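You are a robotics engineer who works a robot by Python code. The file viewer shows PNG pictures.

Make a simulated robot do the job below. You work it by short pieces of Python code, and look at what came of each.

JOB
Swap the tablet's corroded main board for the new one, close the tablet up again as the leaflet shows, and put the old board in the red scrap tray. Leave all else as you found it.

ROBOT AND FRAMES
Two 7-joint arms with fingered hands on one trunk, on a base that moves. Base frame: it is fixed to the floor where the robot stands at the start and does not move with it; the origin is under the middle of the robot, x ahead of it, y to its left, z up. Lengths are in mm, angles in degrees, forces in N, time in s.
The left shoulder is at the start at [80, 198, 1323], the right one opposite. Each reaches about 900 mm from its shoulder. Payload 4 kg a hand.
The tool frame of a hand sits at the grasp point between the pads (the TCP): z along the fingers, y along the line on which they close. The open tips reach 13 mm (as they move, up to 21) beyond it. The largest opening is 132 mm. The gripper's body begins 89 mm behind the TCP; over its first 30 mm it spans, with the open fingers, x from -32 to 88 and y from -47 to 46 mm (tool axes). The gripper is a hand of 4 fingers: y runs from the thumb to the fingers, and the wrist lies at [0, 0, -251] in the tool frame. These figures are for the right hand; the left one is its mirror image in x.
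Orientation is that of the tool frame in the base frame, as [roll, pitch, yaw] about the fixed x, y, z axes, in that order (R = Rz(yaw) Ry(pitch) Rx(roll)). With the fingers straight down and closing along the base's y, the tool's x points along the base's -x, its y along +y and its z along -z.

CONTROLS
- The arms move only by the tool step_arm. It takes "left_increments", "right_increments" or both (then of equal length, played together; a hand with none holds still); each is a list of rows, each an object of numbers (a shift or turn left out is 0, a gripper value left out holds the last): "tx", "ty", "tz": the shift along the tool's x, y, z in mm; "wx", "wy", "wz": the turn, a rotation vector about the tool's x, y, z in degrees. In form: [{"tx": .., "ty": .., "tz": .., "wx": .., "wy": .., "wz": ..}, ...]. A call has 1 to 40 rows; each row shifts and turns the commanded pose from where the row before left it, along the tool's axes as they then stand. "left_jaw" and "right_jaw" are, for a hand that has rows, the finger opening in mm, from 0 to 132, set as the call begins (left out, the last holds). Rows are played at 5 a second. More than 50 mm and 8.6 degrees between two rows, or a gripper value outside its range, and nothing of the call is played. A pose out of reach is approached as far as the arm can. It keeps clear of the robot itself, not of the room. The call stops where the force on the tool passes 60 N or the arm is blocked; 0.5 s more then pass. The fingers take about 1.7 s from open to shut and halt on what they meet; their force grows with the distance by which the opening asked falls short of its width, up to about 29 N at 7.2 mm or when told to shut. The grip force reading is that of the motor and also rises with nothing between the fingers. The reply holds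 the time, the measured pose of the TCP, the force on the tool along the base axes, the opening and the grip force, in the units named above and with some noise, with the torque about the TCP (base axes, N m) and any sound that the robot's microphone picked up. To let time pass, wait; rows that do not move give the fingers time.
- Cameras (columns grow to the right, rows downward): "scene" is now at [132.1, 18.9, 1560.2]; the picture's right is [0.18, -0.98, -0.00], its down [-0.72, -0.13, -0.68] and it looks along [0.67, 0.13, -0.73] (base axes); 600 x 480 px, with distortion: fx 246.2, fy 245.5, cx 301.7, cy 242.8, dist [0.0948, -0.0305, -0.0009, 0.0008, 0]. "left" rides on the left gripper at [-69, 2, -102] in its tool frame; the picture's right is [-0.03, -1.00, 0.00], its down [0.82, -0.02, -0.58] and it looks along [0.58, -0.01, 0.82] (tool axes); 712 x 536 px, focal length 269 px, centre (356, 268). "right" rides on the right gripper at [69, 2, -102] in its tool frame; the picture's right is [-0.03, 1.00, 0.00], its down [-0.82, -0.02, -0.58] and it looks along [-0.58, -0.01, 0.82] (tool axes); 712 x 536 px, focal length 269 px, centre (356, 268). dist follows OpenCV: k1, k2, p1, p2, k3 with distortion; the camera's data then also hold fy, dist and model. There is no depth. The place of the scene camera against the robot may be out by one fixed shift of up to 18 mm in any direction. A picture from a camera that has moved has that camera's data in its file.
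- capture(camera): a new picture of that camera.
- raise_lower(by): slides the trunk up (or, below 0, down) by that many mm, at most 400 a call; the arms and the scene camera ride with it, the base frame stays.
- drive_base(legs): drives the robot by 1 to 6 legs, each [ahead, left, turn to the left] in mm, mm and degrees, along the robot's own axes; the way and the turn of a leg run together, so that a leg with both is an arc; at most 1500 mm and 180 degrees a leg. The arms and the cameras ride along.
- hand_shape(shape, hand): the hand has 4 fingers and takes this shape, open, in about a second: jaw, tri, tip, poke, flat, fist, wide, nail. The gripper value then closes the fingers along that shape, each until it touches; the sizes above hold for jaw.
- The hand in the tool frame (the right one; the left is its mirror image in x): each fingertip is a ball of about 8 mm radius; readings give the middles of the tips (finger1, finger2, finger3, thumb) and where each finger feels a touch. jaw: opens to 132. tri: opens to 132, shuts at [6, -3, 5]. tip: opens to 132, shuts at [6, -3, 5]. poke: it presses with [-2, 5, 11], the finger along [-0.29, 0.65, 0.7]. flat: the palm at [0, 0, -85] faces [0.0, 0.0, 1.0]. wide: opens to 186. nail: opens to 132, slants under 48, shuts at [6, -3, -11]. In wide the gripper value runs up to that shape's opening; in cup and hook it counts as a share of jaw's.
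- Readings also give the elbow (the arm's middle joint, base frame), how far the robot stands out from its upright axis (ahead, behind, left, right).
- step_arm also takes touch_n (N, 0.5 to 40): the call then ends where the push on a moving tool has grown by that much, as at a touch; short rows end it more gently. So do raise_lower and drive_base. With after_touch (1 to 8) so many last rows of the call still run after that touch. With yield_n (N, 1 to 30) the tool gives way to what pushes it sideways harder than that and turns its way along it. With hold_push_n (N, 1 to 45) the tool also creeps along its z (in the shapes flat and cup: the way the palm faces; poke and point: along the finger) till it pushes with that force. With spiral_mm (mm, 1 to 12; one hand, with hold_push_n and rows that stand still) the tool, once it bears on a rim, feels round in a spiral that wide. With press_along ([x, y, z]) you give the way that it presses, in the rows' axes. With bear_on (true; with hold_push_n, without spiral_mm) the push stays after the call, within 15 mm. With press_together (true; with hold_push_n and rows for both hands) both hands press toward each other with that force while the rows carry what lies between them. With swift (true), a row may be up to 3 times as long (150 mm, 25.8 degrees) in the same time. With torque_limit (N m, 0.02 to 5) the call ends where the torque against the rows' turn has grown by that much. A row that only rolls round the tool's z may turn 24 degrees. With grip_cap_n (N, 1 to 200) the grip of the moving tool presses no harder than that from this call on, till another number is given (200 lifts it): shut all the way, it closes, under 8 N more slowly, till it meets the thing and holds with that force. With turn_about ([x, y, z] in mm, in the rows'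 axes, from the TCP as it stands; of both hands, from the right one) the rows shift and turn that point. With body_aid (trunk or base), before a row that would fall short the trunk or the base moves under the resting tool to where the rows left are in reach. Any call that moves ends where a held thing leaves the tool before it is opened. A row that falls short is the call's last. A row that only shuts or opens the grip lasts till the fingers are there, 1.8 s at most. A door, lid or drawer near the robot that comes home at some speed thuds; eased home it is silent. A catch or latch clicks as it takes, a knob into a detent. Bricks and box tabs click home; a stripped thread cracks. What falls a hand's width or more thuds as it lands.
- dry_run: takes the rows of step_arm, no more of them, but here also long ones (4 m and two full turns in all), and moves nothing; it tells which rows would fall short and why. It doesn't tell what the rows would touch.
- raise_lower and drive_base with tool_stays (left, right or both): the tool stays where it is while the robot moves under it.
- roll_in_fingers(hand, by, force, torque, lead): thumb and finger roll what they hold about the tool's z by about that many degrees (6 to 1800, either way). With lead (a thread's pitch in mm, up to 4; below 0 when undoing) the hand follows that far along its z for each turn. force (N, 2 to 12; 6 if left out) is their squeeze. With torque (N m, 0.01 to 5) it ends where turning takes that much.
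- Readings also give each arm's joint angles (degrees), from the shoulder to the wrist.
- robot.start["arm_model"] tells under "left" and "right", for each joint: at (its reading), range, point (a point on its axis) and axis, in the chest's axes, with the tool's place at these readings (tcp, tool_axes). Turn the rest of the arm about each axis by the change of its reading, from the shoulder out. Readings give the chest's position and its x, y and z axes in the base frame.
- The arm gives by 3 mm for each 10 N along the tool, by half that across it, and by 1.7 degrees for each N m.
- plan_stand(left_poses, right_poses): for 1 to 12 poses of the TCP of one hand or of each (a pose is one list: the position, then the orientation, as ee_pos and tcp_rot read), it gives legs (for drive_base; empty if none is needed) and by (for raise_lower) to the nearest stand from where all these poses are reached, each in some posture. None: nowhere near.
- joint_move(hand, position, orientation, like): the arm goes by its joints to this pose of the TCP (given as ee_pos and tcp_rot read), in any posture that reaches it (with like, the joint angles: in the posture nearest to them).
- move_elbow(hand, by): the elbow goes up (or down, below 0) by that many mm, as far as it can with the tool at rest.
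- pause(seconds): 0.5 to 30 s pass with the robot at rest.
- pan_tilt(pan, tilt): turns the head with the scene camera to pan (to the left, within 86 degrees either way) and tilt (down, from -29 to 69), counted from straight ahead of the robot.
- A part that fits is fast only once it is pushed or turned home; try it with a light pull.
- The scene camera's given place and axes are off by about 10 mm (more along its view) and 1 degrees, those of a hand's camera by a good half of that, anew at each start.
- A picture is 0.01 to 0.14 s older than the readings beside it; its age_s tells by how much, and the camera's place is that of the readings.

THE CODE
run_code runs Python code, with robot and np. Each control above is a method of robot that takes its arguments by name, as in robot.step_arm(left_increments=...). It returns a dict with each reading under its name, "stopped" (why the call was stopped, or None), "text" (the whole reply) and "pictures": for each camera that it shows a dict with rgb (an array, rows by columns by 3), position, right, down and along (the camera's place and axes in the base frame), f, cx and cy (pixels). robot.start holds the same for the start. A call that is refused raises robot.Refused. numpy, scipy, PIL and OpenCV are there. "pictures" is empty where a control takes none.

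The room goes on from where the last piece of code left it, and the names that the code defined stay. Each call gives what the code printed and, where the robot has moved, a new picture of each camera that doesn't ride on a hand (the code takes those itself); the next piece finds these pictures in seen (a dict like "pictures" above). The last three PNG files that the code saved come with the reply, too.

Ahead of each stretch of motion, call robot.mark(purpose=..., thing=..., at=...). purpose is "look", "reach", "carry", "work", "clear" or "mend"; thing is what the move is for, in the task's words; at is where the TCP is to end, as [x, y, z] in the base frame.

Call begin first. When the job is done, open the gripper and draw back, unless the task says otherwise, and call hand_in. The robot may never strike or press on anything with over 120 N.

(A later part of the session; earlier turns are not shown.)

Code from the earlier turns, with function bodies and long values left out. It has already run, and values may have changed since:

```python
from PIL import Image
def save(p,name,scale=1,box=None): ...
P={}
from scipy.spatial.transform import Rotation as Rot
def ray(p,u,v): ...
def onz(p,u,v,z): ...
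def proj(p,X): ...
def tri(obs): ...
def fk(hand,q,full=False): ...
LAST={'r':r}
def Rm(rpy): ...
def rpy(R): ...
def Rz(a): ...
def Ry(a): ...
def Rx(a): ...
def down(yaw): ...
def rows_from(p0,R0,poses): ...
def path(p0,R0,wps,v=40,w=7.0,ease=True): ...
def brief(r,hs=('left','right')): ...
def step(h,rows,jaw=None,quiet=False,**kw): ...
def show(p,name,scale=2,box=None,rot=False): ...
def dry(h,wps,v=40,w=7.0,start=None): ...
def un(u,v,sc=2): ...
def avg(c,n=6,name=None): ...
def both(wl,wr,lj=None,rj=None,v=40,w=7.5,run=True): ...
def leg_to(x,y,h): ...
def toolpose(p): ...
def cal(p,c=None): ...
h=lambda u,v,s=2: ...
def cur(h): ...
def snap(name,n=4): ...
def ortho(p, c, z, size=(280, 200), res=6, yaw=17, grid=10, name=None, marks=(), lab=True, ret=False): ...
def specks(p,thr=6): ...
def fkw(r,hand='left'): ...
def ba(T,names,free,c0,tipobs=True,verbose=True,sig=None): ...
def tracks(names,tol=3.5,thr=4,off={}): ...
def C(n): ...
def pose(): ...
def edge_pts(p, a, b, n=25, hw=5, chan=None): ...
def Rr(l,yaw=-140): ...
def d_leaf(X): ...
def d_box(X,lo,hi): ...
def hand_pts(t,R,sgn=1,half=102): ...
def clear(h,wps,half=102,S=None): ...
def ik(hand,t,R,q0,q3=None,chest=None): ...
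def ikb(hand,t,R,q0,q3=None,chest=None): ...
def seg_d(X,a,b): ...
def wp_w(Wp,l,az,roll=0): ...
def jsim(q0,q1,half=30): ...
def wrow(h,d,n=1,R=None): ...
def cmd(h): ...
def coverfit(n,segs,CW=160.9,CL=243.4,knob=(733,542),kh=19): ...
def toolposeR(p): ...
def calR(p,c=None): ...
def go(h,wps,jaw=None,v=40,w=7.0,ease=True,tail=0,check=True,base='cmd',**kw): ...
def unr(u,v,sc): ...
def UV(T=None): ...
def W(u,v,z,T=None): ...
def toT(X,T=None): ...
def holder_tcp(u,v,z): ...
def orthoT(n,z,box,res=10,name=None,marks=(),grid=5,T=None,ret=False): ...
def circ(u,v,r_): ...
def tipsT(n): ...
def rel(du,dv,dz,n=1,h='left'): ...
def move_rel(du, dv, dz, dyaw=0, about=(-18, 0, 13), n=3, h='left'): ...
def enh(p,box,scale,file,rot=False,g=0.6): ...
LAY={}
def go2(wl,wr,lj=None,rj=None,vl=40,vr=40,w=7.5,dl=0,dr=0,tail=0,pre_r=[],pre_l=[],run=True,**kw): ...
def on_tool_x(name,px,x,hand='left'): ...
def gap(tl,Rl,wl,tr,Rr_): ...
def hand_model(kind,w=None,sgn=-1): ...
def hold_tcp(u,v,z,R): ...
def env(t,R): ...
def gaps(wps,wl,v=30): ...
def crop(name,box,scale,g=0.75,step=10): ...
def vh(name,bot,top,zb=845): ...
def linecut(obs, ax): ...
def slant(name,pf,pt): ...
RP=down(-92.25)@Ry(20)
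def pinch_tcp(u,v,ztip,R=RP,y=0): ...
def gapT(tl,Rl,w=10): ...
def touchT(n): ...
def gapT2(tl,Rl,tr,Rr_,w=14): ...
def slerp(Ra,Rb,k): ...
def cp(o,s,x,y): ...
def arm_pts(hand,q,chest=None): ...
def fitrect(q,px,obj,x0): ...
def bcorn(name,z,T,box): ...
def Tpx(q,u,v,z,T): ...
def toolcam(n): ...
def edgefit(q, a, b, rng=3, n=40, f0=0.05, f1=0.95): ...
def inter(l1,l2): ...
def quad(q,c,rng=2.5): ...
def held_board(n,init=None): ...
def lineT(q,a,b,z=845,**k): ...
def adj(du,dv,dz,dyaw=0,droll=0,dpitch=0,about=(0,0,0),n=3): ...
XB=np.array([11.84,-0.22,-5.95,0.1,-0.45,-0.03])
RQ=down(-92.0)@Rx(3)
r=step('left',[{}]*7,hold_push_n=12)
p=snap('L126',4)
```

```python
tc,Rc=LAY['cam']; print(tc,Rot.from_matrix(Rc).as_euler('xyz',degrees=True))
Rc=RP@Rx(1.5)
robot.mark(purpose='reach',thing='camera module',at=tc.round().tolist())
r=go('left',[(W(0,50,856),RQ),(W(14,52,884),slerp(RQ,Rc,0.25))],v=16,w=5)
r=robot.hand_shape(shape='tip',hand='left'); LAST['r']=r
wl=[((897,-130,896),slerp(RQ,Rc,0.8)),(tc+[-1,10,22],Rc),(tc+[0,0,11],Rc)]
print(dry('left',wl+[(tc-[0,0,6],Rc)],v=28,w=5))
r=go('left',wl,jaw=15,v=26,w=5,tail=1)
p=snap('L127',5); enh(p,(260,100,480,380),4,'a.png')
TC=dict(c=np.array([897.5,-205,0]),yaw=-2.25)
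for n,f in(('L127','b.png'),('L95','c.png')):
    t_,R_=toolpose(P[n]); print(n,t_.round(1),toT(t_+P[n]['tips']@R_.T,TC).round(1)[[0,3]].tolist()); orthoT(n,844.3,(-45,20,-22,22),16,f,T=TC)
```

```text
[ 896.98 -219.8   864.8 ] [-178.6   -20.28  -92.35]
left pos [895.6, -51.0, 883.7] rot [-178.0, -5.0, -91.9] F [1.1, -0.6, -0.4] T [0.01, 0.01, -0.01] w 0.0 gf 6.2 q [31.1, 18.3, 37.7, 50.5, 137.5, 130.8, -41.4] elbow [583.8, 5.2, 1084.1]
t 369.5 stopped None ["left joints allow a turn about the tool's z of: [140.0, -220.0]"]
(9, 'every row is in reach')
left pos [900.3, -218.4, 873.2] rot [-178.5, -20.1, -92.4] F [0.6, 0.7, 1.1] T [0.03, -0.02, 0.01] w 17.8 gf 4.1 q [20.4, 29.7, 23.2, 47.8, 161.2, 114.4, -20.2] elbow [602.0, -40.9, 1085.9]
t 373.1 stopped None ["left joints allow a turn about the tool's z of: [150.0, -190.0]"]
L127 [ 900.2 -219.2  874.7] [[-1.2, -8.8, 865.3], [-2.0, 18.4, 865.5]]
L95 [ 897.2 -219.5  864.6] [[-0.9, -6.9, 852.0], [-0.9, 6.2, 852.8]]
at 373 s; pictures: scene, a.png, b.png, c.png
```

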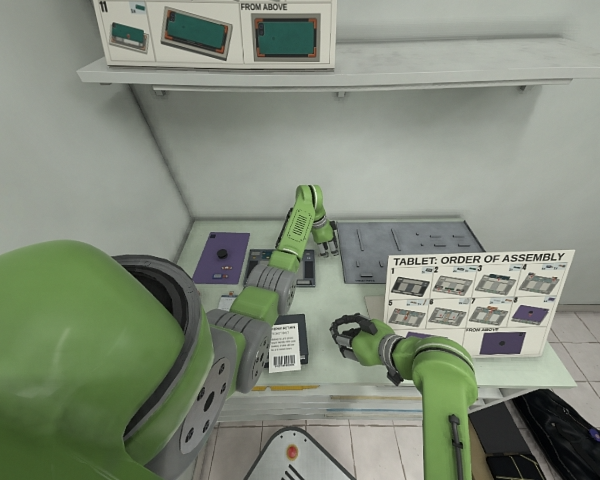

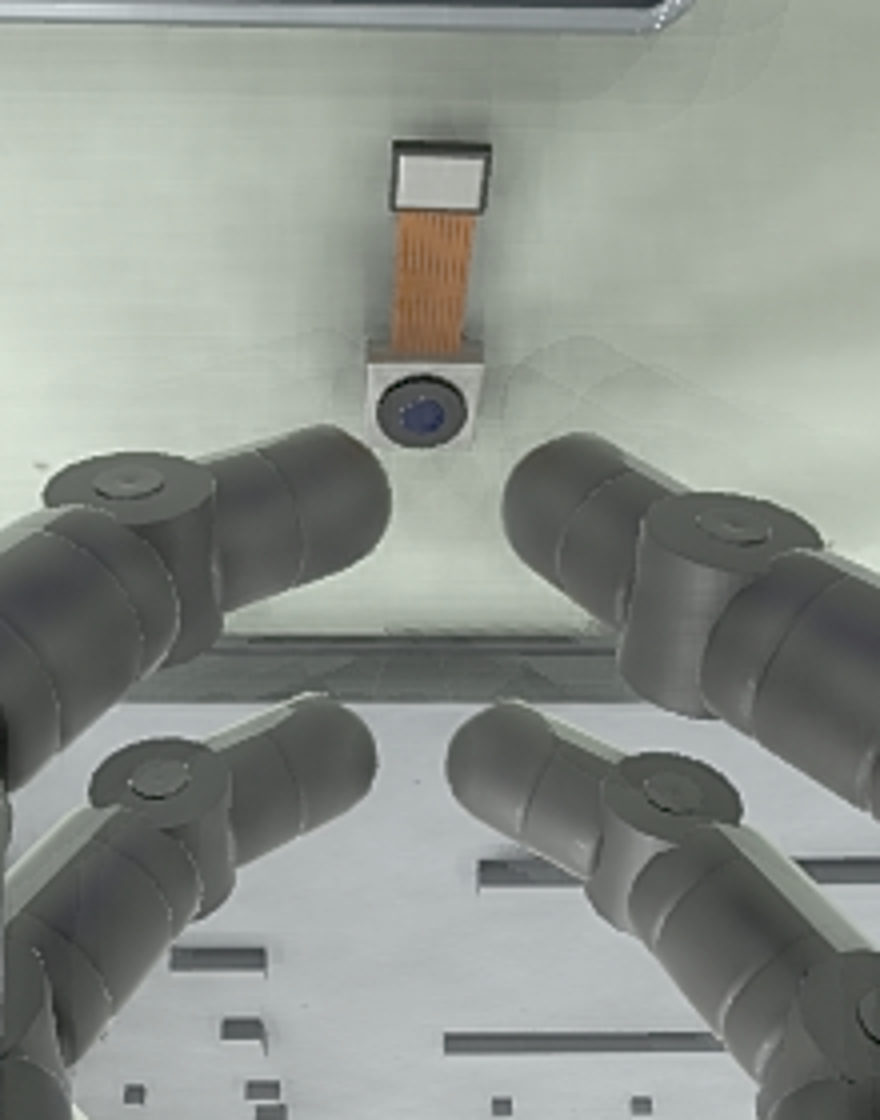

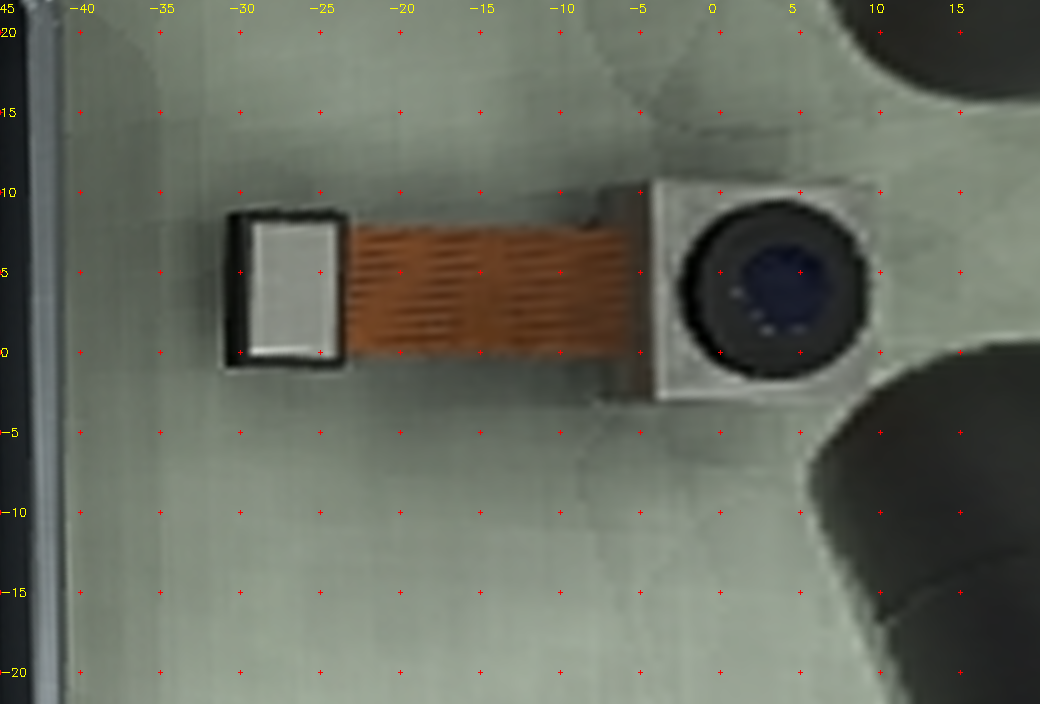

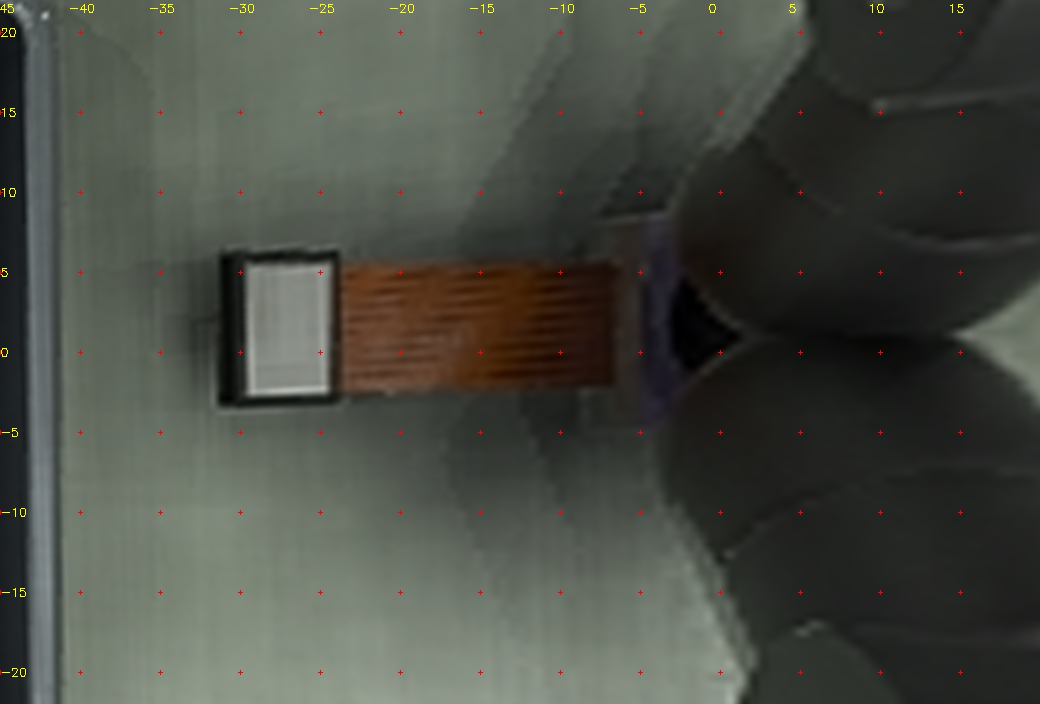

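```python
print(LAST['r']['text'][:700]); print(P['L96']['tips'], P['L89']['tips'],P['L90']['tips'],P['L91']['tips'])
for n in ('L89','L90','L91','L92'): print(n,tipsT(n).round(1)[[0,3]].tolist())
orthoT('L90',847.3,(60,120,45,85),16,'a.png'); orthoT('L91',847.3,(60,120,45,85),16,'b.png')
```

```text
time_s: 373.1
left_ee_pos: [900.3, -218.4, 873.2]
left_tcp_rot: [-178.5, -20.1, -92.4]
left_ft_force: [0.6, 0.7, 1.1]
left_ft_torque: [0.03, -0.02, 0.01]
left_grip_width: 17.8
left_grip_force: 4.1
left_shape: tip
left_fingertips: [[-17.6, 12.2, 3.2], [18.1, 11.7, 4.1], [17.5, -12.1, 4.5], [-18.3, -15.0, 3.5]]
left_joint angles: [20.4, 29.7, 23.2, 47.8, 161.2, 114.4, -20.2]
left_elbow: [602.0, -40.9, 1085.9]
right_ee_pos: [562.0, -201.0, 963.9]
right_tcp_rot: [179.9, 45.1, -139.7]
right_ft_force: [-0.3, -1.2, 1.1]
right_ft_torque: [0.02, -0.04, -0.01]
right_grip_width: 0.2
right_grip_force: 10.3
right_shape: tip
right_fingertips: [[17.0, 4.4, 4.4], [-18.3, 5.3, 6.3], [-18.4, -5.6, 5.9], [17.6
[[-18.1  15.    5.2]
 [ 17.6  14.5   6. ]
 [ 18.8 -14.9   5.3]
 [-18.4 -14.9   5.7]] [[-18.1  14.8   4.5]
 [ 18.7  14.9   5. ]
 [ 17.7 -14.8   4.8]
 [-18.3 -14.1   4.2]] [[-18.1  14.8   4.5]
 [ 18.7  14.9   5. ]
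 [ 17.7 -14.8   4.8]
 [-18.3 -14.1   4.2]] [[-18.8   7.3   6.3]
 [ 17.7   4.6   5.4]
 [ 18.3  -6.3   4.6]
 [-17.4  -7.    6.7]]
L89 [[92.2, 44.5, 863.8], [91.7, 73.4, 864.6]]
L90 [[94.8, 45.0, 854.6], [94.3, 73.9, 855.4]]
L91 [[93.9, 57.6, 854.5], [95.3, 71.9, 855.0]]
L92 [[96.0, 55.9, 857.3], [96.1, 69.0, 858.1]]
at 373 s; pictures: a.png, b.png
```

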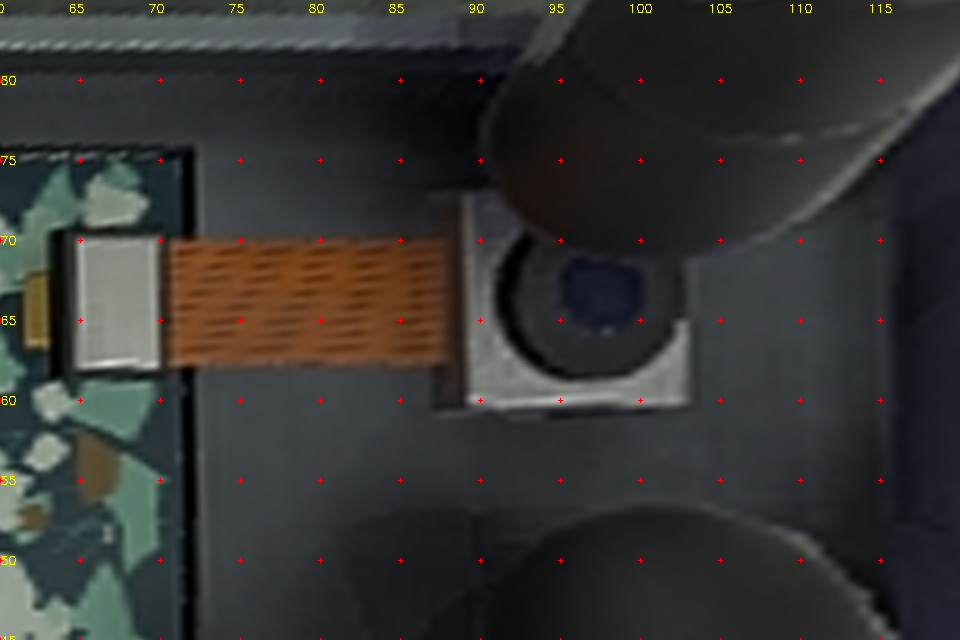

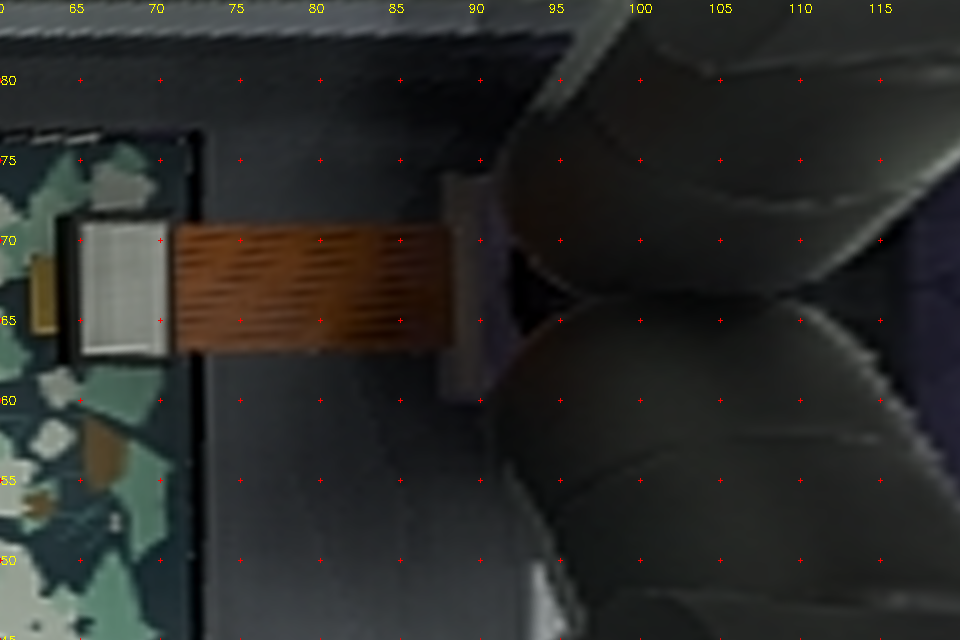

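```python
r=step('left',rel(1.5,0,-7,2)+rel(0,0,-8,6)+rel(0,0,1.0),touch_n=2,after_touch=1)
print(r['left_fingertips'],r.get('left_touch'))
p=snap('L128',4)
n='L128'; t_,R_=toolpose(P[n]); print(n,t_.round(1),toT(t_+P[n]['tips']@R_.T,TC).round(1)[[0,3]].tolist()); orthoT(n,844.3,(-45,20,-22,22),16,'b.png',T=TC)
```

```text
left pos [899.5, -220.8, 863.0] rot [-178.5, -20.0, -92.4] F [0.4, -0.6, 1.4] T [0.04, -0.03, 0.0] w 13.4 gf 0.1 q [20.1, 29.9, 21.9, 47.4, 162.3, 112.1, -19.2] elbow [602.0, -38.3, 1082.7]
t 375.4 stopped stopped in row 9 (left hand): the force on the tool changed by as much as was asked; the commanded pose now lies on the row's line, as far along as the tool got ["left joints allow a turn about the tool's z of: [150.0, -190.0]", "stopped in row 9 (left hand): the force on the tool changed by as much as was asked; the commanded pose now lies on the row's line, as far along as the tool got"]
[[-18.1, 14.8, 4.5], [17.3, 14.5, 5.6], [17.6, -15.0, 4.6], [-17.8, -14.7, 5.2]] [[-22.6, 13.8, 13.6], None, None, None]
L128 [ 899.  -220.   862.5] [[-0.5, -12.5, 851.7], [-0.1, 17.0, 852.0]]
at 375 s; pictures: scene, b.png
```

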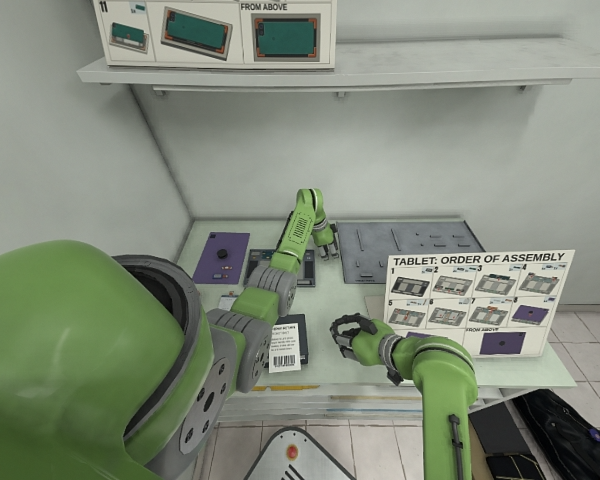

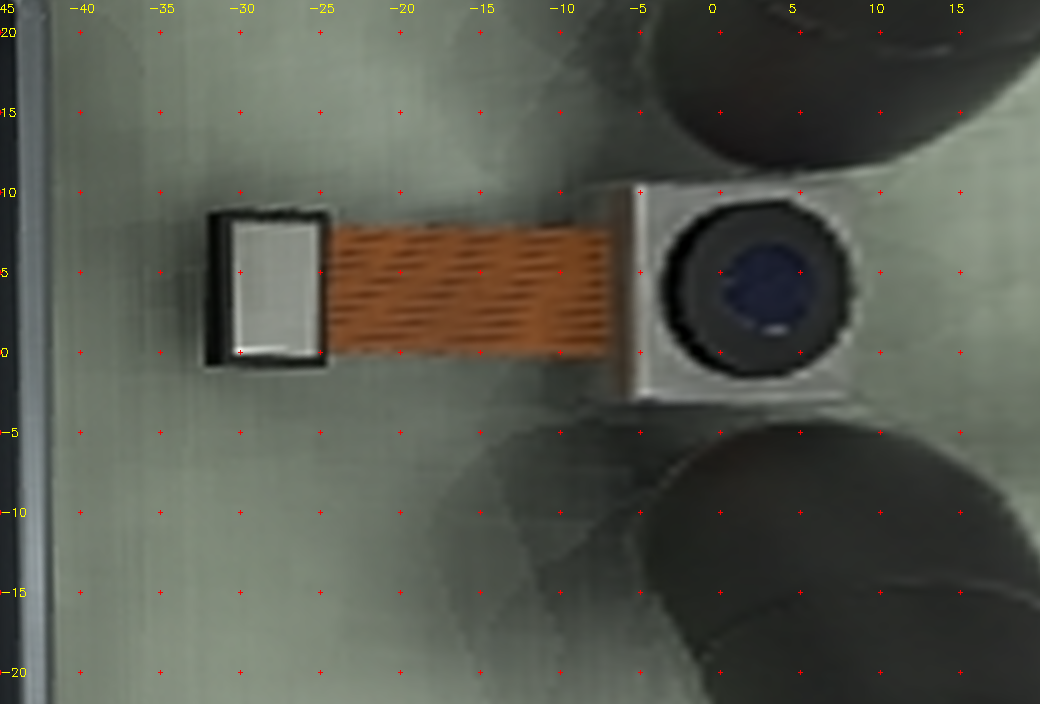

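```python
r=step('left',rel(0,0,1.2)+[{}]*5,jaw=0,grip_cap_n=8)
print(r['left_fingertips'],r.get('left_touch'))
p=snap('L129',4)
robot.mark(purpose='carry',thing='camera module',at=[903,-147,867])
if r.get('left_touch') and r['left_touch'][0] and r['left_touch'][3]:
    r=step('left',rel(0,0,2)+rel(0,0,4)+rel(0,0,5)+[{}])
    print(r['left_fingertips'],r.get('left_touch'))
p=snap('L130',5)
a=np.hstack([crop('L93',(320,130,420,240),6),crop('L130',(320,130,420,240),6)]); Image.fromarray(a).save('a.png')
```

```text
left pos [898.7, -219.9, 863.5] rot [-178.4, -20.0, -92.5] F [0.3, 0.1, 2.3] T [0.03, -0.03, 0.02] w 0.3 gf 7.8 q [20.1, 29.8, 22.1, 47.6, 162.1, 112.4, -19.3] elbow [602.0, -38.3, 1082.7]
t 377.0 stopped None ["left joints allow a turn about the tool's z of: [150.0, -190.0]"]
[[-17.2, 9.2, 5.3], [18.1, 5.1, 5.0], [17.8, -6.9, 5.4], [-18.3, -5.5, 4.8]] [[-20.2, 6.6, 12.3], None, None, [-20.1, -4.4, 11.9]]
left pos [897.0, -221.8, 875.3] rot [-178.4, -20.1, -92.5] F [-0.6, -0.3, -0.9] T [0.01, -0.02, -0.01] w 0.3 gf 3.2 q [20.0, 29.3, 23.5, 48.3, 161.1, 114.5, -19.8] elbow [598.8, -38.7, 1088.4]
t 377.9 stopped None ["left joints allow a turn about the tool's z of: [150.0, -190.0]"]
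[[-17.2, 9.2, 5.3], [18.1, 5.1, 5.0], [17.5, -7.1, 3.5], [-17.5, -5.3, 4.4]] [[-20.1, 6.0, 10.8], None, None, [-20.2, -4.3, 11.8]]
at 378 s; pictures: scene, a.png
```

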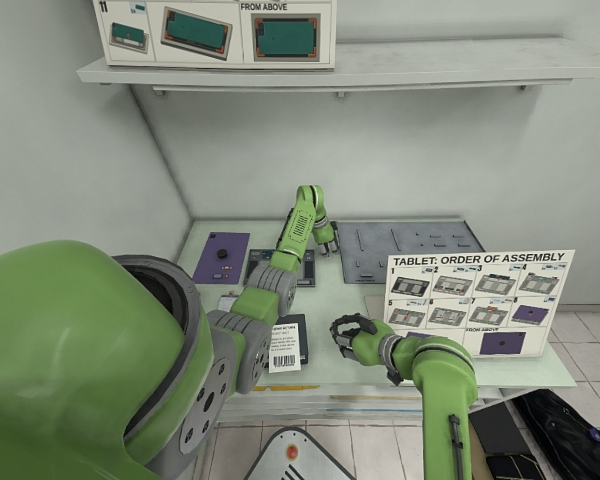

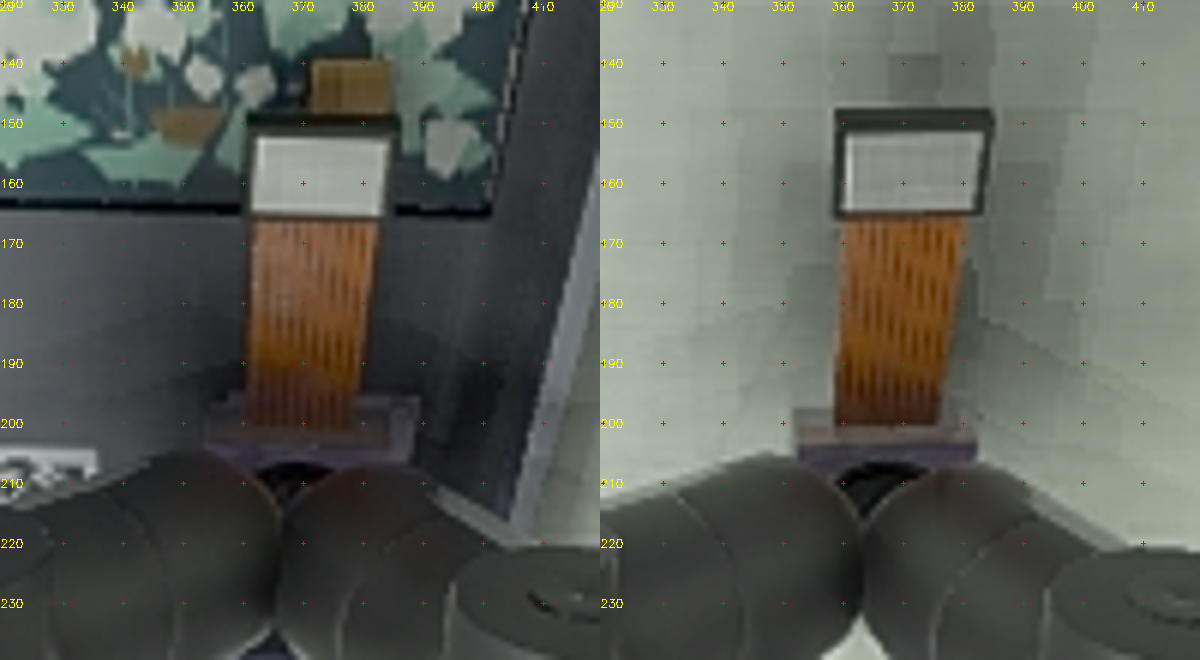

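```python
tg=W(109.8,64.0,872.0)
r=go('left',[((898,-208,881),Rc),((901,-170,881),Rc),(tg+[0,-4,4],Rc),(tg,Rc)],v=13,tail=1)
print(r['left_fingertips'],r.get('left_touch'))
p=snap('L131',6)
a=np.hstack([crop('L91',(320,130,420,240),7,g=0.6),crop('L131',(320,130,420,240),7,g=0.6)]); Image.fromarray(a).save('a.png')
orthoT('L131',845,(50,120,35,85),14,'b.png'); orthoT('L91',845,(50,120,35,85),14,'c.png')
```

```text
left pos [903.5, -147.2, 874.3] rot [-178.5, -20.0, -92.4] F [-0.2, 0.9, 0.0] T [0.02, 0.0, -0.01] w 0.3 gf 3.9 q [27.8, 25.2, 26.9, 50.3, 158.9, 120.2, -29.8] elbow [597.3, -5.6, 1081.4]
t 380.1 stopped None ["left joints allow a turn about the tool's z of: [140.0, -200.0]"]
[[-17.7, 8.0, 4.1], [18.1, 5.1, 5.0], [17.5, -7.1, 3.5], [-17.5, -5.0, 5.2]] None
at 380 s; pictures: scene, a.png, b.png, c.png
```

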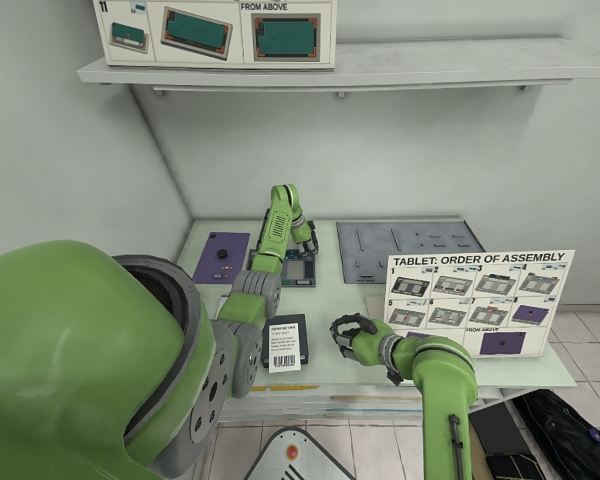

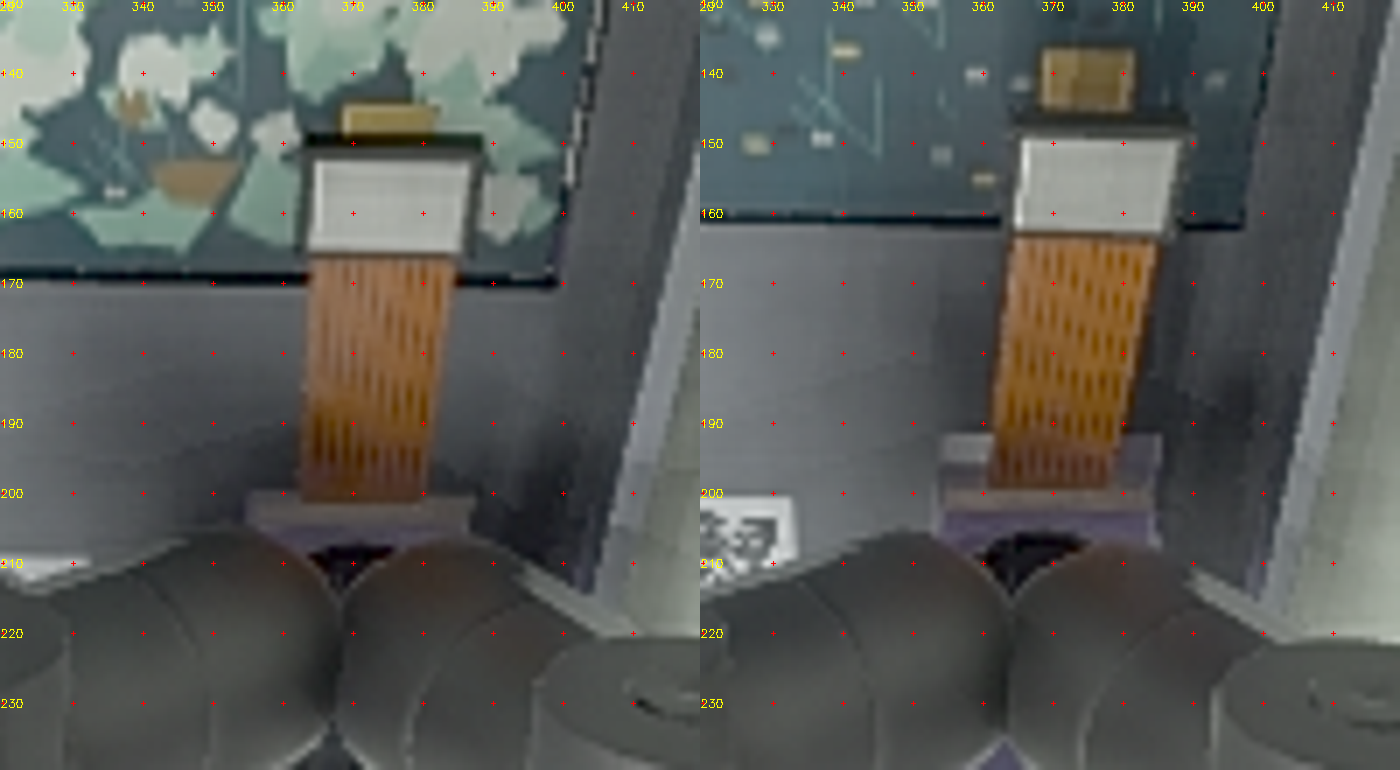

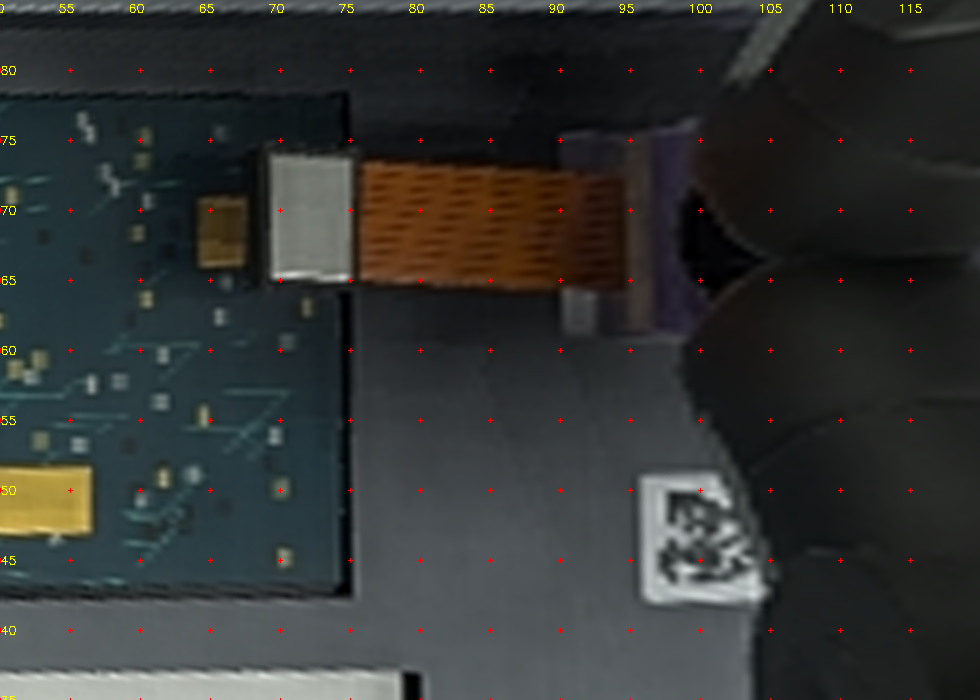

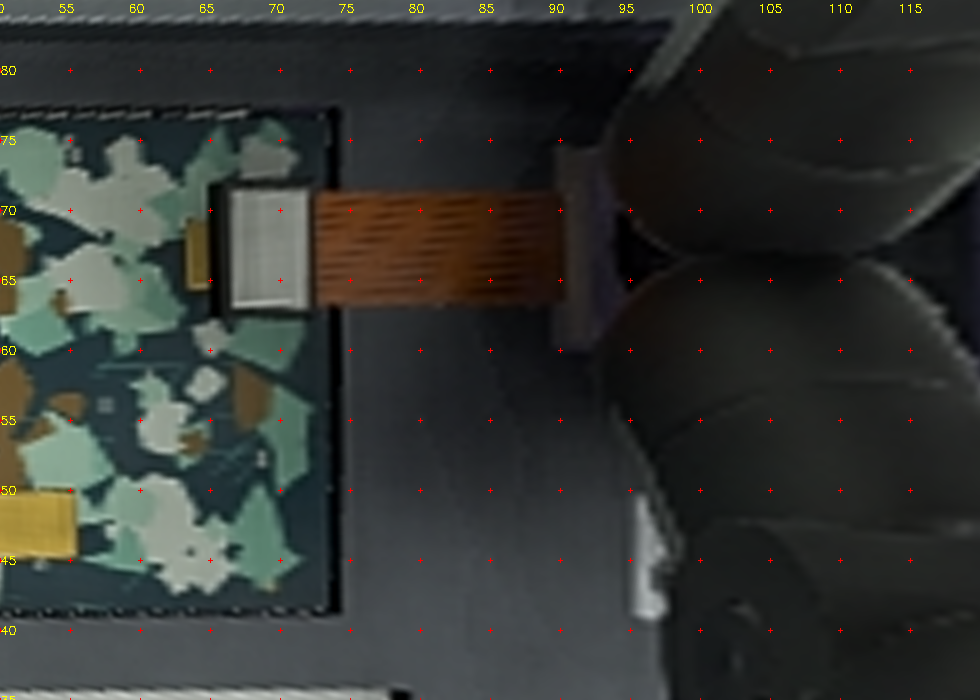

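```python
z1=toolpose(P['L131'])[0][2]-toolpose(P['L91'])[0][2]; print(z1)
a=orthoT('L91',847.3,(58,102,55,80),24,None,grid=5); b=orthoT('L131',847.3+z1,(58,102,55,80),24,None,grid=5)
Image.fromarray((np.clip(np.vstack([a,b])/255.,0,1)**0.6*255).astype(np.uint8)).save('a.png')
```

```text
5.341702254449842
at 380 s; pictures: a.png
```

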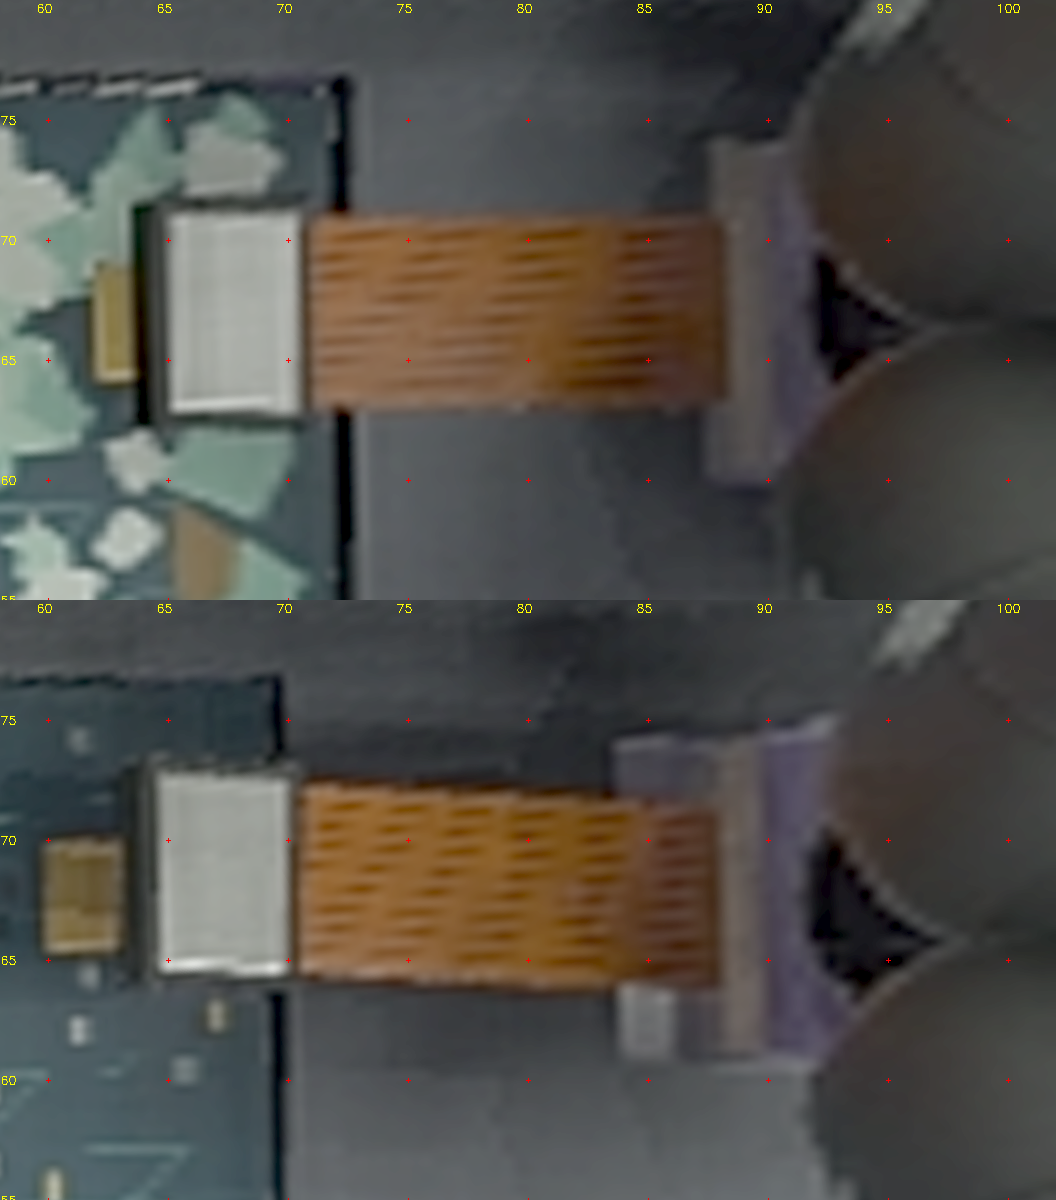

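```python
r=step('left',adj(1.0,0.9,-2.5,2.6,0,0,(-20,0.5,13),2)+rel(0,0,-7,7),touch_n=2)
print(r['left_fingertips'],r.get('left_touch'))
p=snap('L132',6); z1=toolpose(P['L132'])[0][2]-toolpose(P['L91'])[0][2]; print(z1)
a=orthoT('L91',847.3,(58,102,55,80),24,None,grid=5); b=orthoT('L132',847.3+max(0,z1),(58,102,55,80),24,None,grid=5)
Image.fromarray((np.clip(np.vstack([a,b])/255.,0,1)**0.6*255).astype(np.uint8)).save('a.png')
```

```text
left pos [903.2, -149.1, 868.1] rot [-178.7, -20.2, -89.3] F [0.2, -0.5, 1.2] T [0.03, 0.03, 0.0] w 0.3 gf 4.1 q [27.6, 24.8, 26.2, 50.9, 159.6, 118.5, -25.9] elbow [594.9, -6.9, 1077.0]
t 382.0 stopped stopped in row 7 (left hand): the force on the tool changed by as much as was asked; the commanded pose now lies on the row's line, as far along as the tool got ["left joints allow a turn about the tool's z of: [150.0, -200.0]", "stopped in row 7 (left hand): the force on the tool changed by as much as was asked; the commanded pose now lies on the row's line, as far along as the tool got"]
[[-17.7, 8.1, 5.4], [18.1, 5.1, 5.0], [18.1, -7.6, 5.4], [-17.5, -5.0, 5.2]] [None, None, None, [-19.5, -4.2, 10.2]]
1.145824308124702
at 382 s; pictures: scene, a.png
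```

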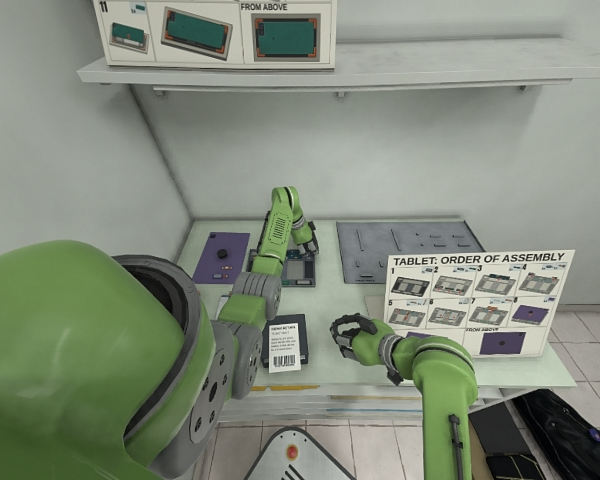

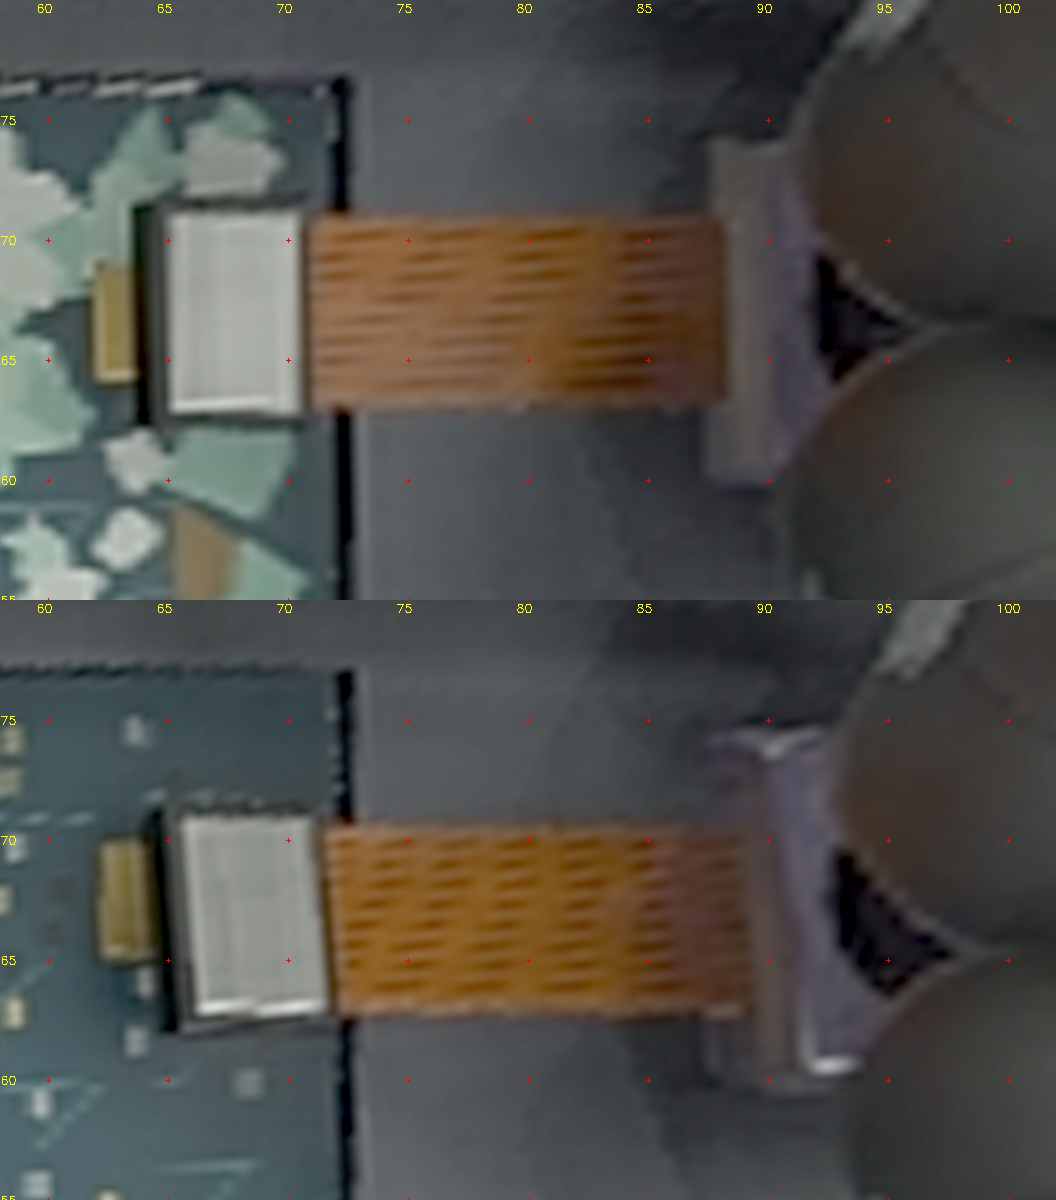

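```python
robot.mark(purpose='work',thing='camera module',at=[904,-149,866])
R_=cur('left')[1]; dn=(R_.T@np.array([0,0,-1.])).tolist()
r=step('left',rel(-0.2,0.7,0,2)+[{}]*6,hold_push_n=8,press_along=dn)
print(r['left_fingertips'],r.get('left_touch'),[l for l in r['text'].split('\n') if 'heard' in l])
p=snap('L133',6); z1=toolpose(P['L133'])[0][2]-toolpose(P['L91'])[0][2]; print(z1)
a=orthoT('L91',847.3,(58,102,55,80),24,None,grid=5); b=orthoT('L133',847.3+z1,(58,102,55,80),24,None,grid=5)
Image.fromarray((np.clip(np.vstack([a,b])/255.,0,1)**0.6*255).astype(np.uint8)).save('a.png')
```

```text
left pos [905.3, -148.2, 866.7] rot [-178.4, -20.1, -89.5] F [0.4, 0.3, 8.2] T [0.11, 0.0, -0.02] w 0.3 gf 7.8 q [27.6, 25.2, 25.7, 50.7, 159.9, 117.7, -25.6] elbow [592.9, -9.8, 1075.3]
t 383.8 stopped None ["left joints allow a turn about the tool's z of: [150.0, -200.0]"]
[[-18.1, 7.2, 3.3], [18.1, 5.1, 5.0], [18.0, -6.2, 3.4], [-17.9, -5.0, 3.7]] [[-19.4, 6.2, 10.5], None, None, [-20.4, -4.9, 12.0]] []
0.5399523481108872
at 384 s; pictures: scene, a.png
```

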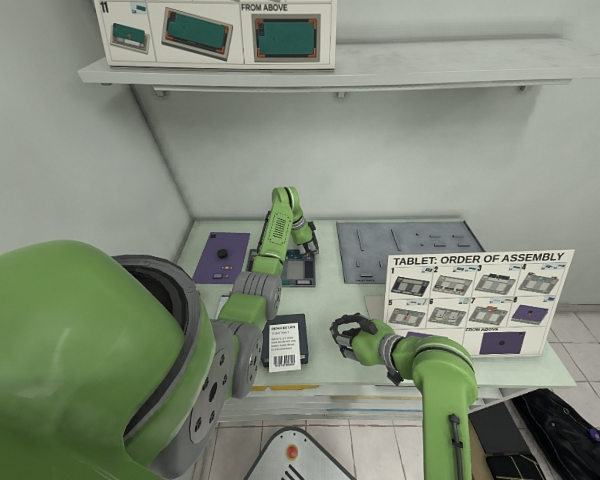

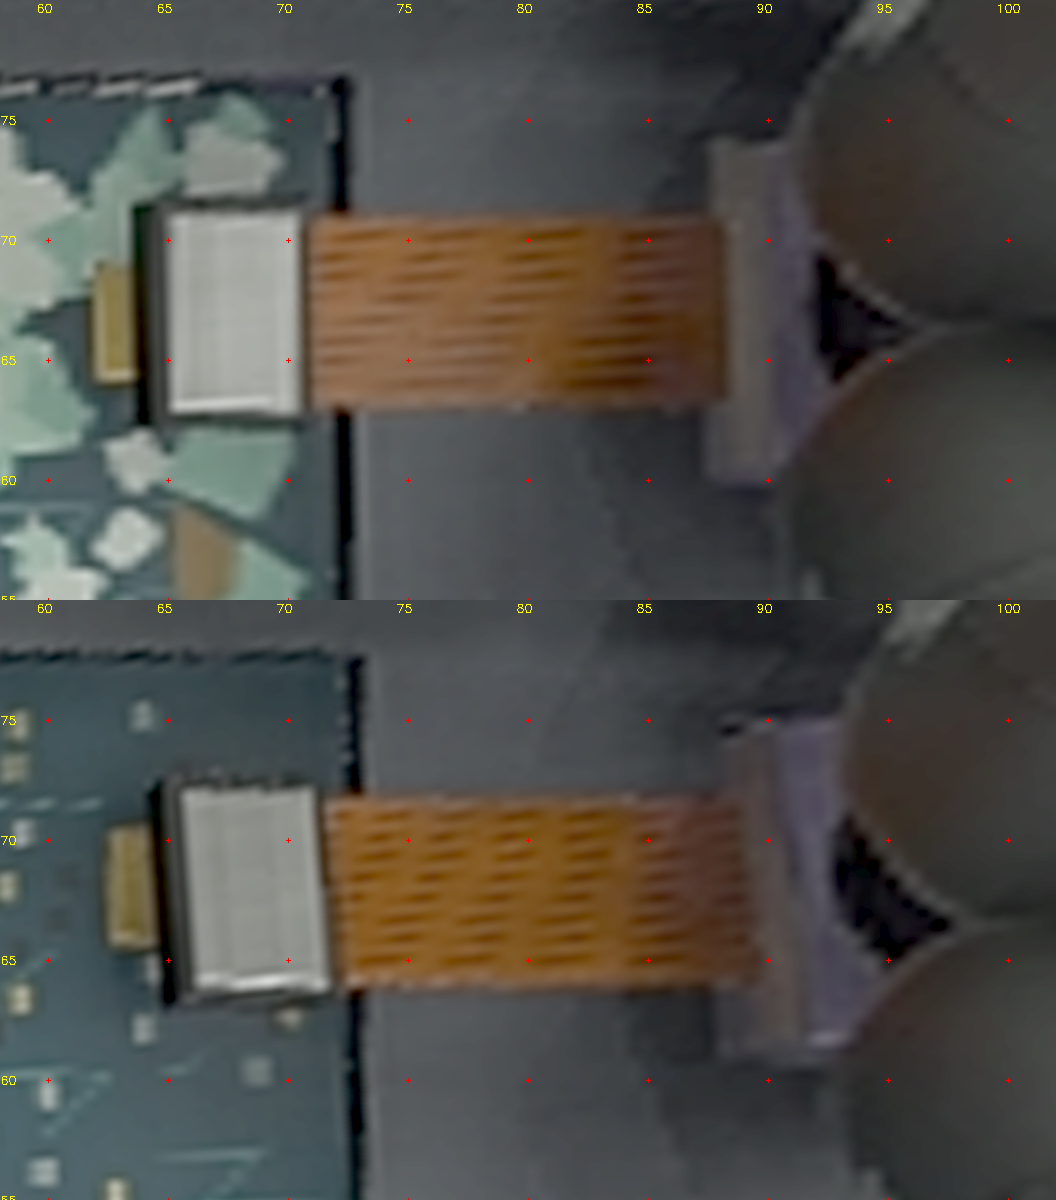

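```python
r=step('left',rel(0,1.2,0,3)+[{}]*4,hold_push_n=8,press_along=dn)
print(r['left_fingertips'],r.get('left_touch'),[l for l in r['text'].split('\n') if 'heard' in l])
p=snap('L134',6); z1=toolpose(P['L134'])[0][2]-toolpose(P['L91'])[0][2]; print(z1)
a=orthoT('L133',847.3,(58,102,55,80),24,None,grid=5); b=orthoT('L134',847.3+z1,(58,102,55,80),24,None,grid=5)
Image.fromarray((np.clip(np.vstack([a,b])/255.,0,1)**0.6*255).astype(np.uint8)).save('a.png')
```

```text
left pos [907.2, -148.6, 866.4] rot [-178.3, -19.9, -89.5] F [-1.0, 0.3, 6.5] T [0.15, -0.04, 0.02] w 0.3 gf 7.7 q [27.6, 25.5, 25.5, 50.4, 160.0, 117.4, -25.5] elbow [592.9, -6.6, 1077.5]
t 385.4 stopped None ["left joints allow a turn about the tool's z of: [150.0, -190.0]", 'heard: snap']
[[-17.4, 8.4, 4.7], [18.1, 5.1, 5.0], [18.0, -6.2, 3.4], [-17.9, -3.8, 4.3]] [[-17.2, 5.8, 12.3], None, None, [-19.7, -3.7, 11.4]] ['heard: snap']
-1.2509326370180816
at 385 s; pictures: scene, a.png
```

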